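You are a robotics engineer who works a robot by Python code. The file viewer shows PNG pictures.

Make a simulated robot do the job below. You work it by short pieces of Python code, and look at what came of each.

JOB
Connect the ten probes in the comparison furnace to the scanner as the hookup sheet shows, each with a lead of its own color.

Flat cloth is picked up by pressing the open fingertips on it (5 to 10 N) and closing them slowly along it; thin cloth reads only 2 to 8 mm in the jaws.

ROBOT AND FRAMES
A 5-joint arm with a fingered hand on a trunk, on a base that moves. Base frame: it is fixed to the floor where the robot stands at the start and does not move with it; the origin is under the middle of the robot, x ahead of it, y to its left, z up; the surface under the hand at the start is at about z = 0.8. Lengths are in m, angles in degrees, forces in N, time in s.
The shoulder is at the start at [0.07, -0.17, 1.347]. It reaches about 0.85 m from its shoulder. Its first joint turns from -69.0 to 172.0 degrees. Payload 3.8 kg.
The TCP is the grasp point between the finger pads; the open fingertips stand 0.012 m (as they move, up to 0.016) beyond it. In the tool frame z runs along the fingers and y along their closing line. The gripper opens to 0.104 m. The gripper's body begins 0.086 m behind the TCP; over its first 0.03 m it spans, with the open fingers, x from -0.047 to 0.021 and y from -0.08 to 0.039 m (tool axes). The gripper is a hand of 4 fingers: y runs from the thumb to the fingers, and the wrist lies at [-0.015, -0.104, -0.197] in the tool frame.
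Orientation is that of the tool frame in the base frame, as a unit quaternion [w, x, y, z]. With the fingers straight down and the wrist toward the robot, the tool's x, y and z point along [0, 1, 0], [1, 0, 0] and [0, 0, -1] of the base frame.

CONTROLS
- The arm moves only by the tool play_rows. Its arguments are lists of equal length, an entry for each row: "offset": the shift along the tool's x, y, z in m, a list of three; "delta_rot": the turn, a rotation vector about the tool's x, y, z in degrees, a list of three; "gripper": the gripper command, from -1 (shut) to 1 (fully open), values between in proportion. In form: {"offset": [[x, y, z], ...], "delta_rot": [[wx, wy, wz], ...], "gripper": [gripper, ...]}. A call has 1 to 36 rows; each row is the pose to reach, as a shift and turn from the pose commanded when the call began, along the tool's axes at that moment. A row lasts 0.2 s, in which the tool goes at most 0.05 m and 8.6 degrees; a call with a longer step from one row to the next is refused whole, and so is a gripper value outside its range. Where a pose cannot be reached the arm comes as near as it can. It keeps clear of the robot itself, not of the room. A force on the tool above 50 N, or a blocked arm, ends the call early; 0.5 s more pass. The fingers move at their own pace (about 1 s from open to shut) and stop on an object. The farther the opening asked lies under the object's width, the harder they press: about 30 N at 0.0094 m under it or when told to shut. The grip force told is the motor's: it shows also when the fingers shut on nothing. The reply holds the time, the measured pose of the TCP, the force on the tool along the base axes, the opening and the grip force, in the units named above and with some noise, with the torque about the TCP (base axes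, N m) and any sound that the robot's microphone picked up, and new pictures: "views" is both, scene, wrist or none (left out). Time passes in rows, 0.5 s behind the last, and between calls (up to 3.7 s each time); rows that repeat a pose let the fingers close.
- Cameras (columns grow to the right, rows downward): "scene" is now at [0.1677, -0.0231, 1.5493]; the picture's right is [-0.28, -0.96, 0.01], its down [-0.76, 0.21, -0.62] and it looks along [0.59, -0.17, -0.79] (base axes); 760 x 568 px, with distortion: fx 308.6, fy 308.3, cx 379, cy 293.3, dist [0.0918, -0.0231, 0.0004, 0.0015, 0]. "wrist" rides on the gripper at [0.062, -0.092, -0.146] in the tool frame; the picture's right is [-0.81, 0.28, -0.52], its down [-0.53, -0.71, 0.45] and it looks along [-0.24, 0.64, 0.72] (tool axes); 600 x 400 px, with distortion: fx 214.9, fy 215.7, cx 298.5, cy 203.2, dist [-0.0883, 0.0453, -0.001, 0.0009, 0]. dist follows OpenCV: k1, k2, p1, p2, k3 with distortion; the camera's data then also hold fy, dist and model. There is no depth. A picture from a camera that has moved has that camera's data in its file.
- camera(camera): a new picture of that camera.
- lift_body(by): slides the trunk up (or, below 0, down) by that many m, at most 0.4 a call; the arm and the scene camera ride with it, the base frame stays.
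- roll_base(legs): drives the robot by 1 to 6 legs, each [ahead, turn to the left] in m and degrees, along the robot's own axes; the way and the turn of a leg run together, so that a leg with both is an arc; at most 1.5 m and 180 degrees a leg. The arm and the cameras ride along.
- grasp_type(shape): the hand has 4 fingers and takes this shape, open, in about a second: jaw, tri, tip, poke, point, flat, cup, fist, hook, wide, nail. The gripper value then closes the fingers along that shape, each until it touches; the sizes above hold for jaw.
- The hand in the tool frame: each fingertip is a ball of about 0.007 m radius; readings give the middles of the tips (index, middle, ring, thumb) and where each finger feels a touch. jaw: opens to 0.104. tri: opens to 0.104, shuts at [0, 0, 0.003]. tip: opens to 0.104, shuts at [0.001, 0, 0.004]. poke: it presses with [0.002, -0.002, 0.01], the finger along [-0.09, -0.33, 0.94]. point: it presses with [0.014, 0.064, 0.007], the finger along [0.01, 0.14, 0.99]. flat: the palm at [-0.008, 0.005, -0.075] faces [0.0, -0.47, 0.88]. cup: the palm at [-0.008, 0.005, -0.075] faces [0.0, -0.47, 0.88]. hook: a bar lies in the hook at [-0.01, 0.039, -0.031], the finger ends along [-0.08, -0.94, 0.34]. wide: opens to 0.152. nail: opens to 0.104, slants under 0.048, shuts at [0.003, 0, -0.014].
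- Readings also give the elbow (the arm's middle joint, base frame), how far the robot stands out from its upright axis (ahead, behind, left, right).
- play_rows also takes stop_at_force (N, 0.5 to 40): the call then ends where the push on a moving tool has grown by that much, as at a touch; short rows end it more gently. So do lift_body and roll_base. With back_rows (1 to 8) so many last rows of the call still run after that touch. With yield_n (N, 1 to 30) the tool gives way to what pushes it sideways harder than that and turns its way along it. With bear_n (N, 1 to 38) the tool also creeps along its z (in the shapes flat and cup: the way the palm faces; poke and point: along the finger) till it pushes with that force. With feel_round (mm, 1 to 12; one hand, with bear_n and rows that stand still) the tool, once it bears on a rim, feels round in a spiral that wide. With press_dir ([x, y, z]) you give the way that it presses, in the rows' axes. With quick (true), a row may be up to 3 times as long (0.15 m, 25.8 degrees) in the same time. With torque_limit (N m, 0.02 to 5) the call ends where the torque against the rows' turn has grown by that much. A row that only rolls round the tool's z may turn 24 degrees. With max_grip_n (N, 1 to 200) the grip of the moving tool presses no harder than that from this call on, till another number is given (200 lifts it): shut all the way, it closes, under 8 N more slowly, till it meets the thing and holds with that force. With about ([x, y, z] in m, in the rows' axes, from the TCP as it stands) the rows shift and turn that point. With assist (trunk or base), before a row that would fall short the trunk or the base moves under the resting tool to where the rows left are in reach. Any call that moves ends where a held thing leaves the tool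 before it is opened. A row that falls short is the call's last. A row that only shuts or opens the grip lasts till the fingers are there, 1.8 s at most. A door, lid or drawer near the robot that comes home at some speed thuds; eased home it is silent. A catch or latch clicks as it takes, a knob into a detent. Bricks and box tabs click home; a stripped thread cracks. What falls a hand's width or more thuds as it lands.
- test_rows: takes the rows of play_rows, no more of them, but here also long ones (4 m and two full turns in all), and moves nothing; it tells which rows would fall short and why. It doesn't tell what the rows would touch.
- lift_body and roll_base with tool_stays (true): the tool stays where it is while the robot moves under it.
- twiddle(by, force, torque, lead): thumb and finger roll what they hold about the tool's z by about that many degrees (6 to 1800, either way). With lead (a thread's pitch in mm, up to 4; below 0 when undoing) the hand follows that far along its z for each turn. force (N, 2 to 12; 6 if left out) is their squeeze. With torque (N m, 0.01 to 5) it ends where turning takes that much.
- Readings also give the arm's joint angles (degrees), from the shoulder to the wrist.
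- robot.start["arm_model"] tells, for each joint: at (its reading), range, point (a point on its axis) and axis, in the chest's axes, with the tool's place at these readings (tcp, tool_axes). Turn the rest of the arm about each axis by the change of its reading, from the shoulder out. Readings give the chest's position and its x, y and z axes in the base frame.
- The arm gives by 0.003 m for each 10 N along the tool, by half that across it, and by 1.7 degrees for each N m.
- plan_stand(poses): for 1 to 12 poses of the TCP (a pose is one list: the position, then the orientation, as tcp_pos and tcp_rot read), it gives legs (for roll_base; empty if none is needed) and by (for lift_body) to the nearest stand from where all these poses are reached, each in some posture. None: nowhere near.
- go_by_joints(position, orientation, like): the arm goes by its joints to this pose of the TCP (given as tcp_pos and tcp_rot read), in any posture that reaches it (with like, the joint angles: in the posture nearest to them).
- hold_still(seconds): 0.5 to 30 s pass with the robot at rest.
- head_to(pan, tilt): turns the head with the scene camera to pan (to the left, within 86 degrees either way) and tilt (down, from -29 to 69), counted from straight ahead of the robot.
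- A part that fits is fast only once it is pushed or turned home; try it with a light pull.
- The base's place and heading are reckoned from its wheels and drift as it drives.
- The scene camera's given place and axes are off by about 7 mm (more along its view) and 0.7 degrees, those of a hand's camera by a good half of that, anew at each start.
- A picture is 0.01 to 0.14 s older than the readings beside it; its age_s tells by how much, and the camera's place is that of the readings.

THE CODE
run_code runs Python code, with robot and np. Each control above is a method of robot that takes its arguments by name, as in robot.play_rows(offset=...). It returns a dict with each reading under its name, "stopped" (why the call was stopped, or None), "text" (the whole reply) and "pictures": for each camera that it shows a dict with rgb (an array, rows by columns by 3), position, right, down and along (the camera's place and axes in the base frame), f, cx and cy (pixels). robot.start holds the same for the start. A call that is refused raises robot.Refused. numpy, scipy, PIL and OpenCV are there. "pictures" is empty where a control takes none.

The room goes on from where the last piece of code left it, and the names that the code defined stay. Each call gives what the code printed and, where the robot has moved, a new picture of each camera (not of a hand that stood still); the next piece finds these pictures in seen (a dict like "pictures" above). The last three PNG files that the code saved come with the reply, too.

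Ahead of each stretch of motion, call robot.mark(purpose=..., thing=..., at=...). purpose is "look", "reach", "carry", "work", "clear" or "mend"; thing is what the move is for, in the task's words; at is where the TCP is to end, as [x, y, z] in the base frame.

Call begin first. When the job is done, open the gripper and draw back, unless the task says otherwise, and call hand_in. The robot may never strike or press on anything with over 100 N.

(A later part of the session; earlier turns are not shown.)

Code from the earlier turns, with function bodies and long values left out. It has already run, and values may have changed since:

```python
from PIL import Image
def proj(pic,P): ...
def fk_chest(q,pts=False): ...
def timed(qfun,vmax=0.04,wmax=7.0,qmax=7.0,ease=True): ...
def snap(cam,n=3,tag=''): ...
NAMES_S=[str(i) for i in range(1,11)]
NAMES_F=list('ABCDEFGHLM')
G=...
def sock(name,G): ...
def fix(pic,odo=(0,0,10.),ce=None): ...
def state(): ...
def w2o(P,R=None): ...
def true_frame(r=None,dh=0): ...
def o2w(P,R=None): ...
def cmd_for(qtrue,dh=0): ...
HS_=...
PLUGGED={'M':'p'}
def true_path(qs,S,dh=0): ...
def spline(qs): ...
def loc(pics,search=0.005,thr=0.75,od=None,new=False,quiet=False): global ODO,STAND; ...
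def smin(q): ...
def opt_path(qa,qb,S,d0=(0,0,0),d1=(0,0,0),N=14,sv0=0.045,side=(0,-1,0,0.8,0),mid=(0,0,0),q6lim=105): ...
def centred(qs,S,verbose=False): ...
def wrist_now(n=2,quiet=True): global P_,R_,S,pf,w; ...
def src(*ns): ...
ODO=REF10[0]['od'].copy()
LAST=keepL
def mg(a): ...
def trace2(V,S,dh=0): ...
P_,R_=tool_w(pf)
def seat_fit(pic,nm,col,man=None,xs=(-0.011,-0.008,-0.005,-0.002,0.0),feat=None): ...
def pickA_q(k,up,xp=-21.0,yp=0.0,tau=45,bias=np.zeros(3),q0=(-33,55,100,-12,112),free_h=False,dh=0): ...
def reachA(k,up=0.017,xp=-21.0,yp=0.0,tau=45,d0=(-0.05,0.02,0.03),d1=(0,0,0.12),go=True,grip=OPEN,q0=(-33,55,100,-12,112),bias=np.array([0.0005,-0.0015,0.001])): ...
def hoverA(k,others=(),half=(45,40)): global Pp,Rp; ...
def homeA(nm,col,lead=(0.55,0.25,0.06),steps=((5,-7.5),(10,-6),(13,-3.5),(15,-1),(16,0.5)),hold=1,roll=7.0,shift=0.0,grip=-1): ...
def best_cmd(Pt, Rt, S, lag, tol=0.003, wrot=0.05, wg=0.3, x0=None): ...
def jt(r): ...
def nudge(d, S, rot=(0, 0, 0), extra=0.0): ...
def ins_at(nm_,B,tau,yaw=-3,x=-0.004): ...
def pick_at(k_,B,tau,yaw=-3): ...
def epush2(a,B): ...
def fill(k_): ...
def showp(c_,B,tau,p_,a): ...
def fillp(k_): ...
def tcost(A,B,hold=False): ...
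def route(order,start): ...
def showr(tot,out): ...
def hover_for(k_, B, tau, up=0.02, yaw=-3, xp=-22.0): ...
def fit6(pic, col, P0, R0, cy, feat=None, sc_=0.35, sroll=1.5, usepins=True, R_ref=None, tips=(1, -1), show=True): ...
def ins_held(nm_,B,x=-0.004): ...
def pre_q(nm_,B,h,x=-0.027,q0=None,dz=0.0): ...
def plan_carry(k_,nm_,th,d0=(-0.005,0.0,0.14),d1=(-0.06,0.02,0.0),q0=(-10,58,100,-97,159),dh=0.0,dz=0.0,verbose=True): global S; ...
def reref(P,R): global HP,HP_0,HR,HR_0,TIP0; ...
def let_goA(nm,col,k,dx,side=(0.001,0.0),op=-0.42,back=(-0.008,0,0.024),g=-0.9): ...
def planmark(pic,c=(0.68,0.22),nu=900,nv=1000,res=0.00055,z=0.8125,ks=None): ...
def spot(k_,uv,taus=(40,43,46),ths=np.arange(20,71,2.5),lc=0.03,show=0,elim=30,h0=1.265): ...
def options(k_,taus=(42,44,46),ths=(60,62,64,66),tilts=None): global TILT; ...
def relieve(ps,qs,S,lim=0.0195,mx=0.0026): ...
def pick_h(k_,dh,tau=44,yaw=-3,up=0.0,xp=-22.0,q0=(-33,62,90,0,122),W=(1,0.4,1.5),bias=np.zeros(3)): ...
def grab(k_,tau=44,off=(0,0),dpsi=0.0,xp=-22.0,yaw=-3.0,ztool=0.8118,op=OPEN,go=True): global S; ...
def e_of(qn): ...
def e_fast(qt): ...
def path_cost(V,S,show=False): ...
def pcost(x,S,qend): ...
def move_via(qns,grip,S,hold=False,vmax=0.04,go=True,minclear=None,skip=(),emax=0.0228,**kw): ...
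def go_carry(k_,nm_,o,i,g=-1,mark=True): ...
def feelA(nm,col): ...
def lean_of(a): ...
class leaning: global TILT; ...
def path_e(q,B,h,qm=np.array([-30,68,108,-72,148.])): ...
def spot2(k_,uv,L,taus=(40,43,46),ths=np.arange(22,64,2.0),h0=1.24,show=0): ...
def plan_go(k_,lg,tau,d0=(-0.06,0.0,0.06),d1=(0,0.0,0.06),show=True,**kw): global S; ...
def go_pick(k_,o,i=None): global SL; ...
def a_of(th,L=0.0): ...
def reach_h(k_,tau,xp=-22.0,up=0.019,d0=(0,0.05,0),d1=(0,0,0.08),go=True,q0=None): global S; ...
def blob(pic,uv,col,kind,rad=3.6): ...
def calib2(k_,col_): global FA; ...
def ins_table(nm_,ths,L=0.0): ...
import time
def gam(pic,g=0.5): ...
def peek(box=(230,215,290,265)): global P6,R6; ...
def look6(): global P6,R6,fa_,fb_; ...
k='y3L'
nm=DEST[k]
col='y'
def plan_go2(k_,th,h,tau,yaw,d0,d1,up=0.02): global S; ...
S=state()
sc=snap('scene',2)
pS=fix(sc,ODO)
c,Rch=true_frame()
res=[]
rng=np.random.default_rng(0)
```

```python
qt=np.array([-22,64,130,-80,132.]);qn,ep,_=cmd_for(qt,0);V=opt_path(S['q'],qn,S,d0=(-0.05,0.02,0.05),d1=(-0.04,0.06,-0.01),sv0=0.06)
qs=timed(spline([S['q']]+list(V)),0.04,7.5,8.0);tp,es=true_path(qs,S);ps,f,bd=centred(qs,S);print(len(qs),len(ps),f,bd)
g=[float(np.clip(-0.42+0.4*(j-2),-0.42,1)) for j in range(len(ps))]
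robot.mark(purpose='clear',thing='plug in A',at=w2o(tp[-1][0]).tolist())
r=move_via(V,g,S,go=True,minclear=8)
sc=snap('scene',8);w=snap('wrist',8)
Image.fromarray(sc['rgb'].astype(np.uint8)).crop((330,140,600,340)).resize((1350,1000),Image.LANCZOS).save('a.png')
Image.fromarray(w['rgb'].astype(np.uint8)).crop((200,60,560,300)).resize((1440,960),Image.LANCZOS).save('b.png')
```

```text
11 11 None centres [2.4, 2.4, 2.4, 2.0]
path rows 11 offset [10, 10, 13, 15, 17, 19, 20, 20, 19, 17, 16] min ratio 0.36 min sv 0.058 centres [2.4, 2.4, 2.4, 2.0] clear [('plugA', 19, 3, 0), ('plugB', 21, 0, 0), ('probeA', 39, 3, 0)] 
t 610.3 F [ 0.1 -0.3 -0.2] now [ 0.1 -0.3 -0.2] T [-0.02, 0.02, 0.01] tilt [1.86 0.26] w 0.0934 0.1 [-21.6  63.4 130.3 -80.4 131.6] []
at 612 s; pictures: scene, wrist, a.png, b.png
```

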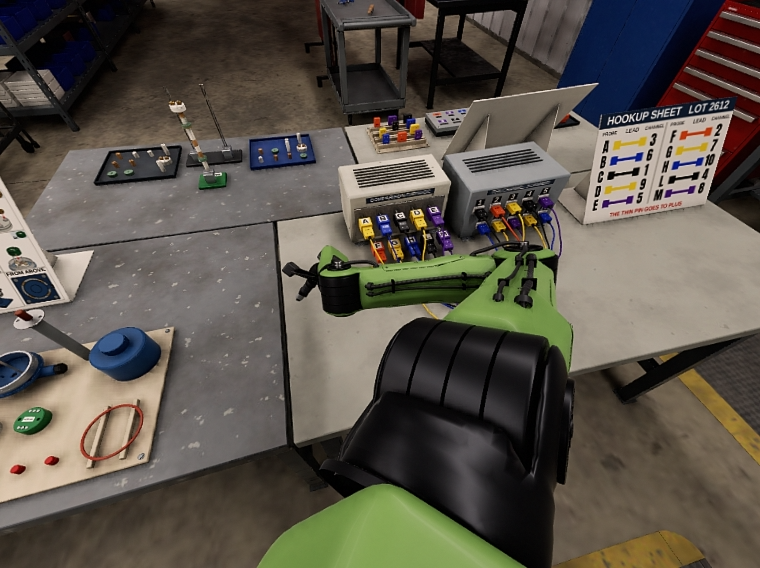

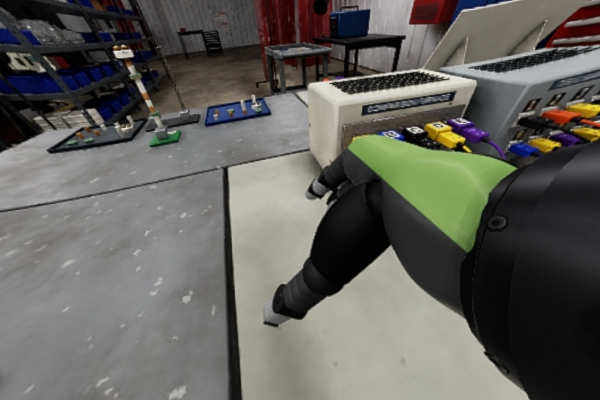

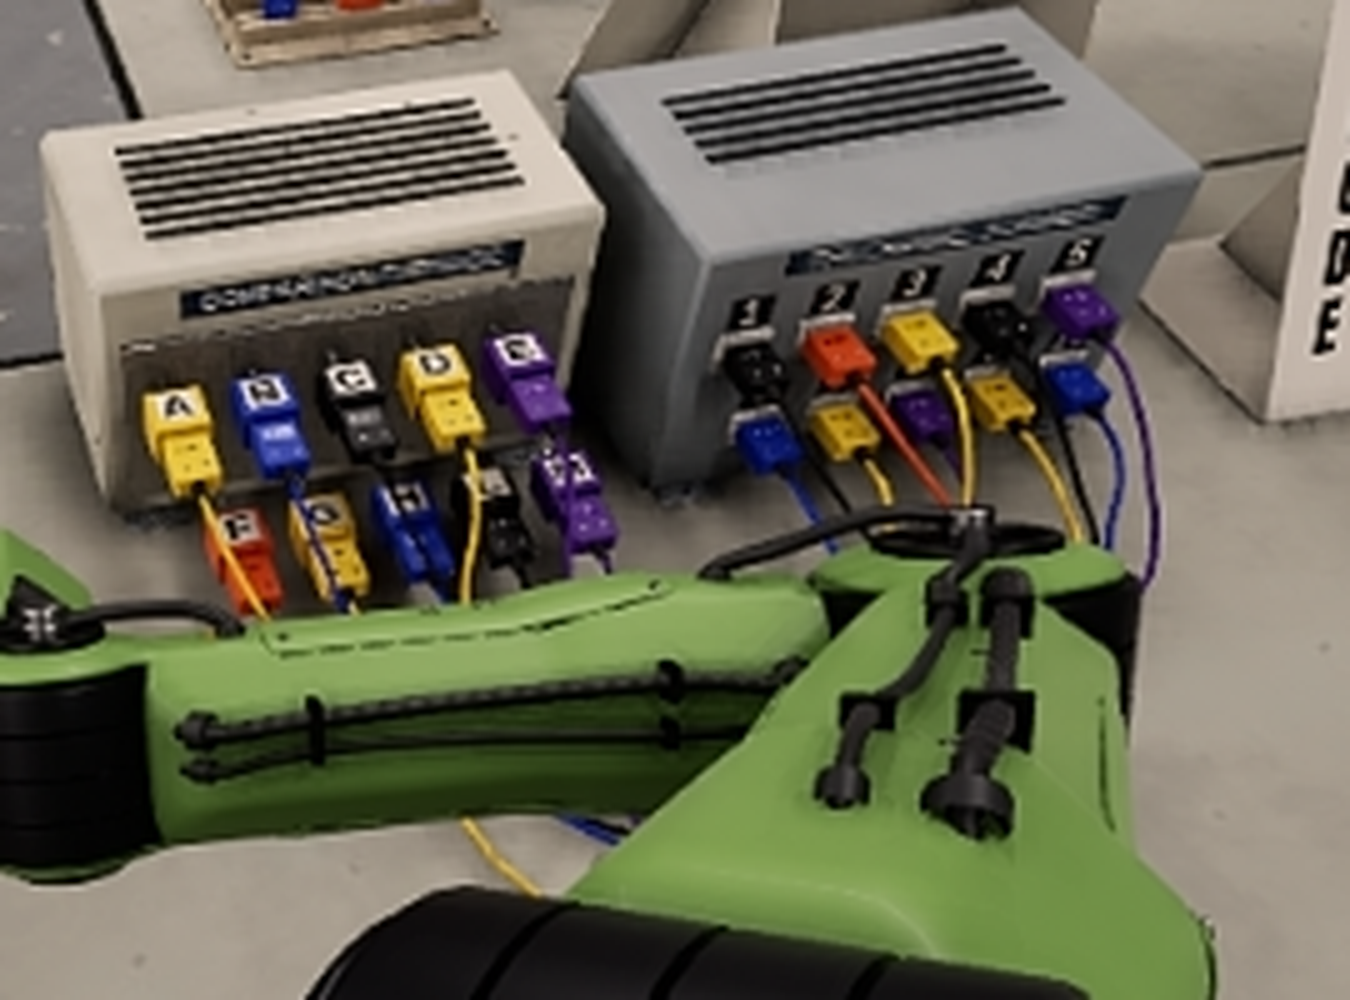

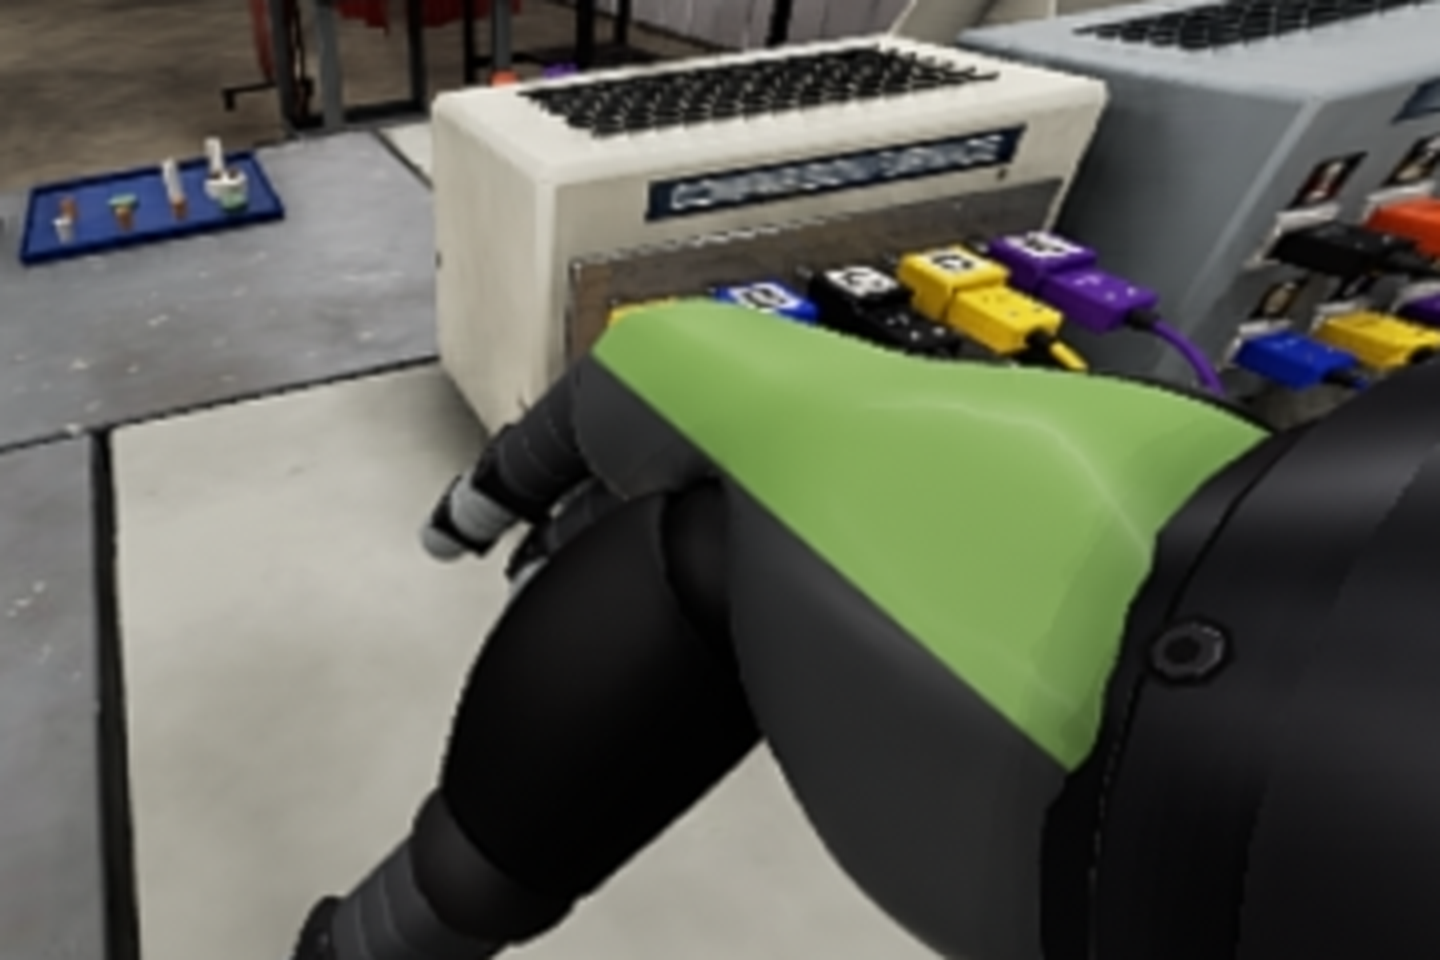

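```python
ps_,=loc([sc],quiet=False)
ov=[]
for n_ in NAMES_S+NAMES_F:
    Ob,Rb2=sock(n_,G);C=np.array([[0.001,0.0125,0.0063],[0.001,-0.0125,0.0063],[-0.034,-0.0125,0.0063],[-0.034,0.0125,0.0063],[0.001,0.0125,0.0063]])
    ov.append(proj(ps_,Ob+C@Rb2.T))
from PIL import ImageDraw
def crop_ov(box,s):
    im=Image.fromarray(gam(sc,0.75)['rgb']).crop(box).resize(((box[2]-box[0])*s,(box[3]-box[1])*s),Image.BICUBIC);d=ImageDraw.Draw(im)
    for p in ov: d.line([((x-box[0]+0.5)*s,(y-box[1]+0.5)*s) for x,y in p],fill=(0,255,0))
    return im
crop_ov((350,200,465,272),12).save('a.png');crop_ov((465,185,565,245),13).save('b.png')
Image.fromarray(sc['rgb'].astype(np.uint8)).crop((575,90,750,230)).resize((1225,980),Image.LANCZOS).save('c.png')
print(LAST['grip_width'],LAST['wrist_force'],LAST.get('touch'),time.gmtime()[3:5])
```

```text
loc ['*****'] rms 0.06 pe [[0.1, -0.4, -0.0, 0.0, -0.0, -0.0]] base [ 0.081  0.426 47.908]
0.0934 [0.0, -0.3, -0.2] None (9, 34)
at 612 s; pictures: a.png, b.png, c.png
```

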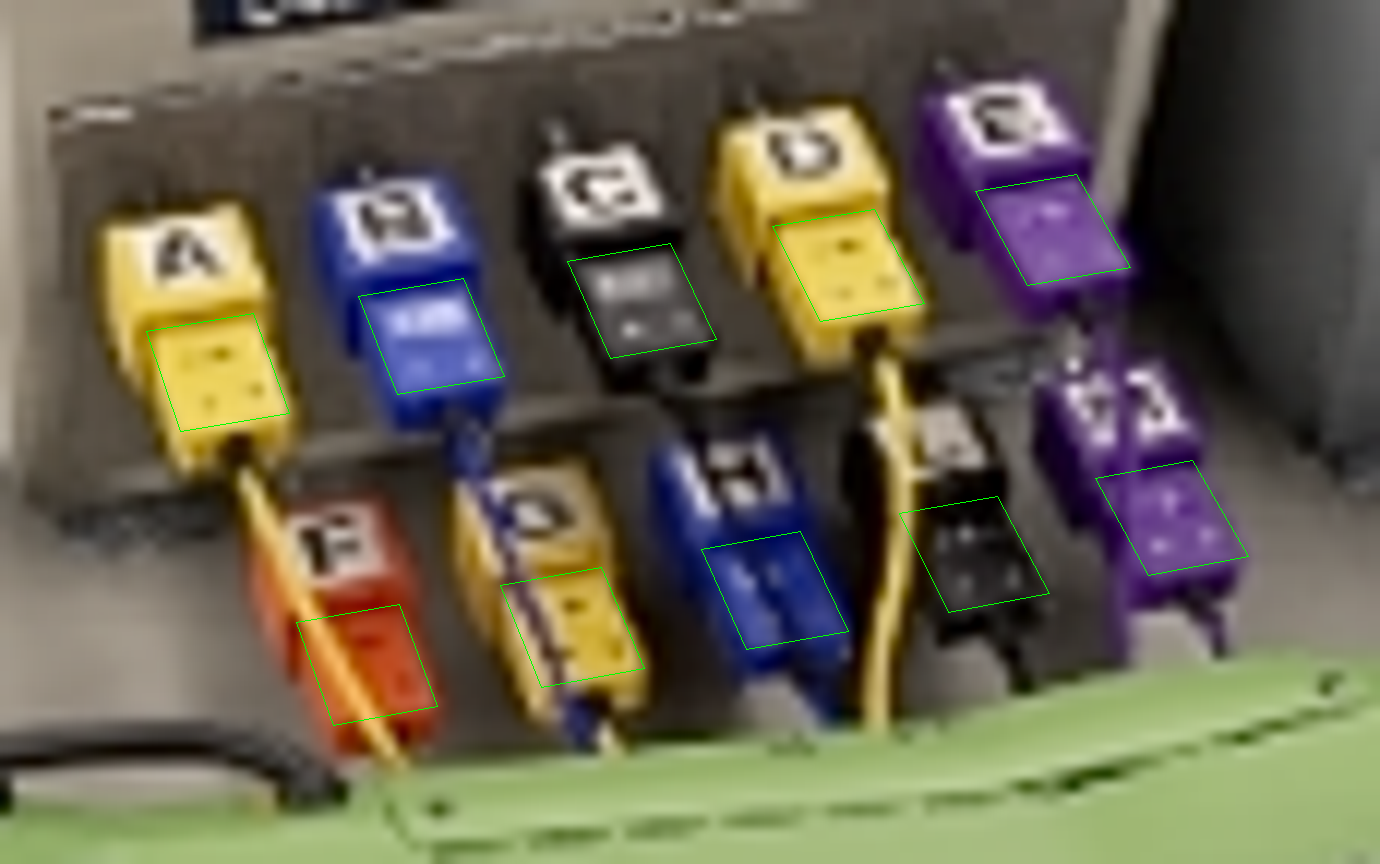

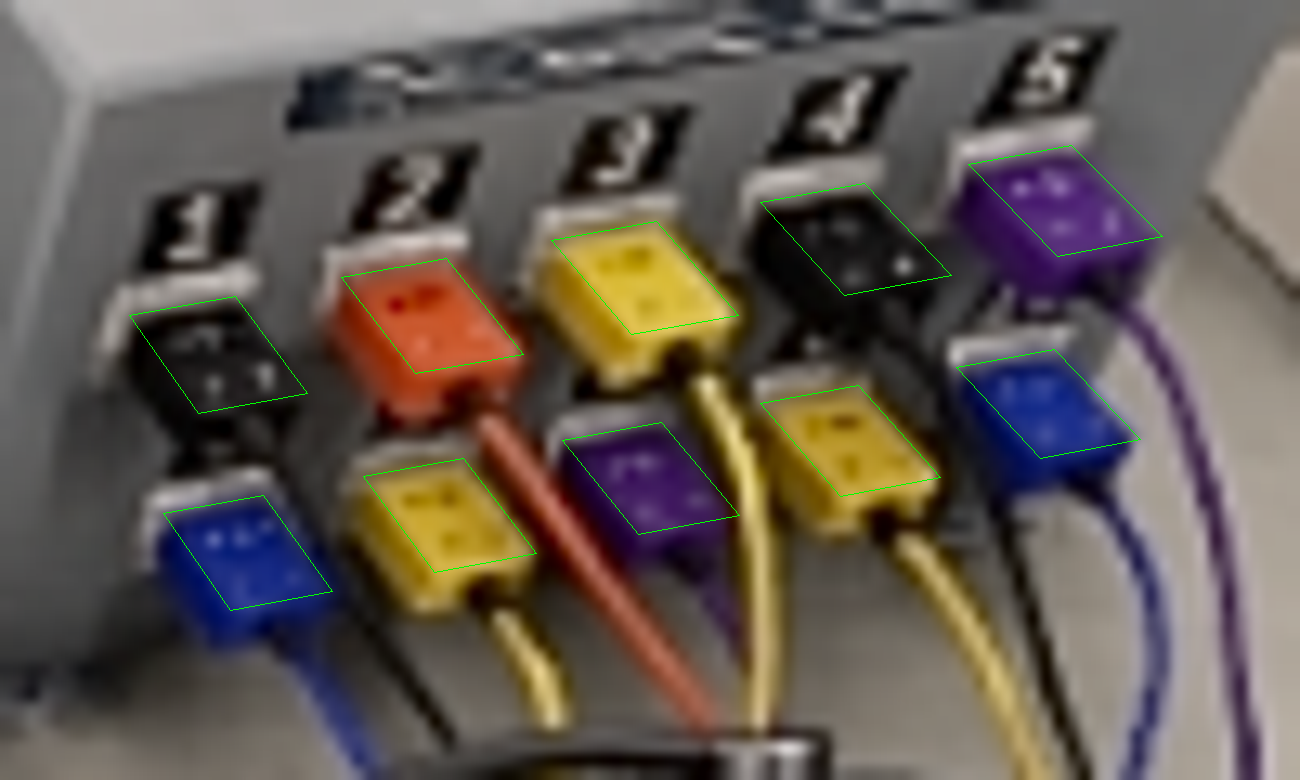

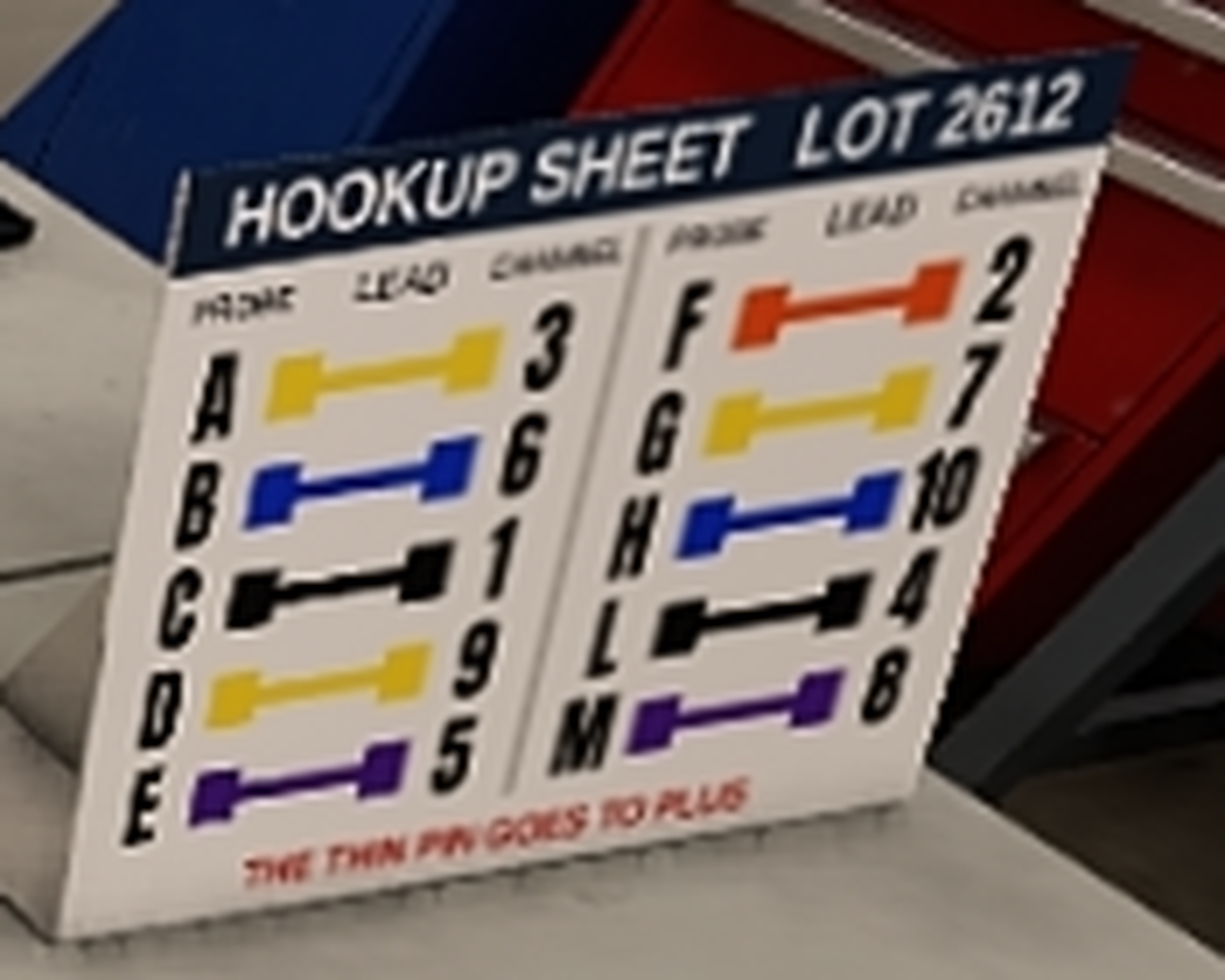

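Request:
hand_in()

```text
Handed in.
```

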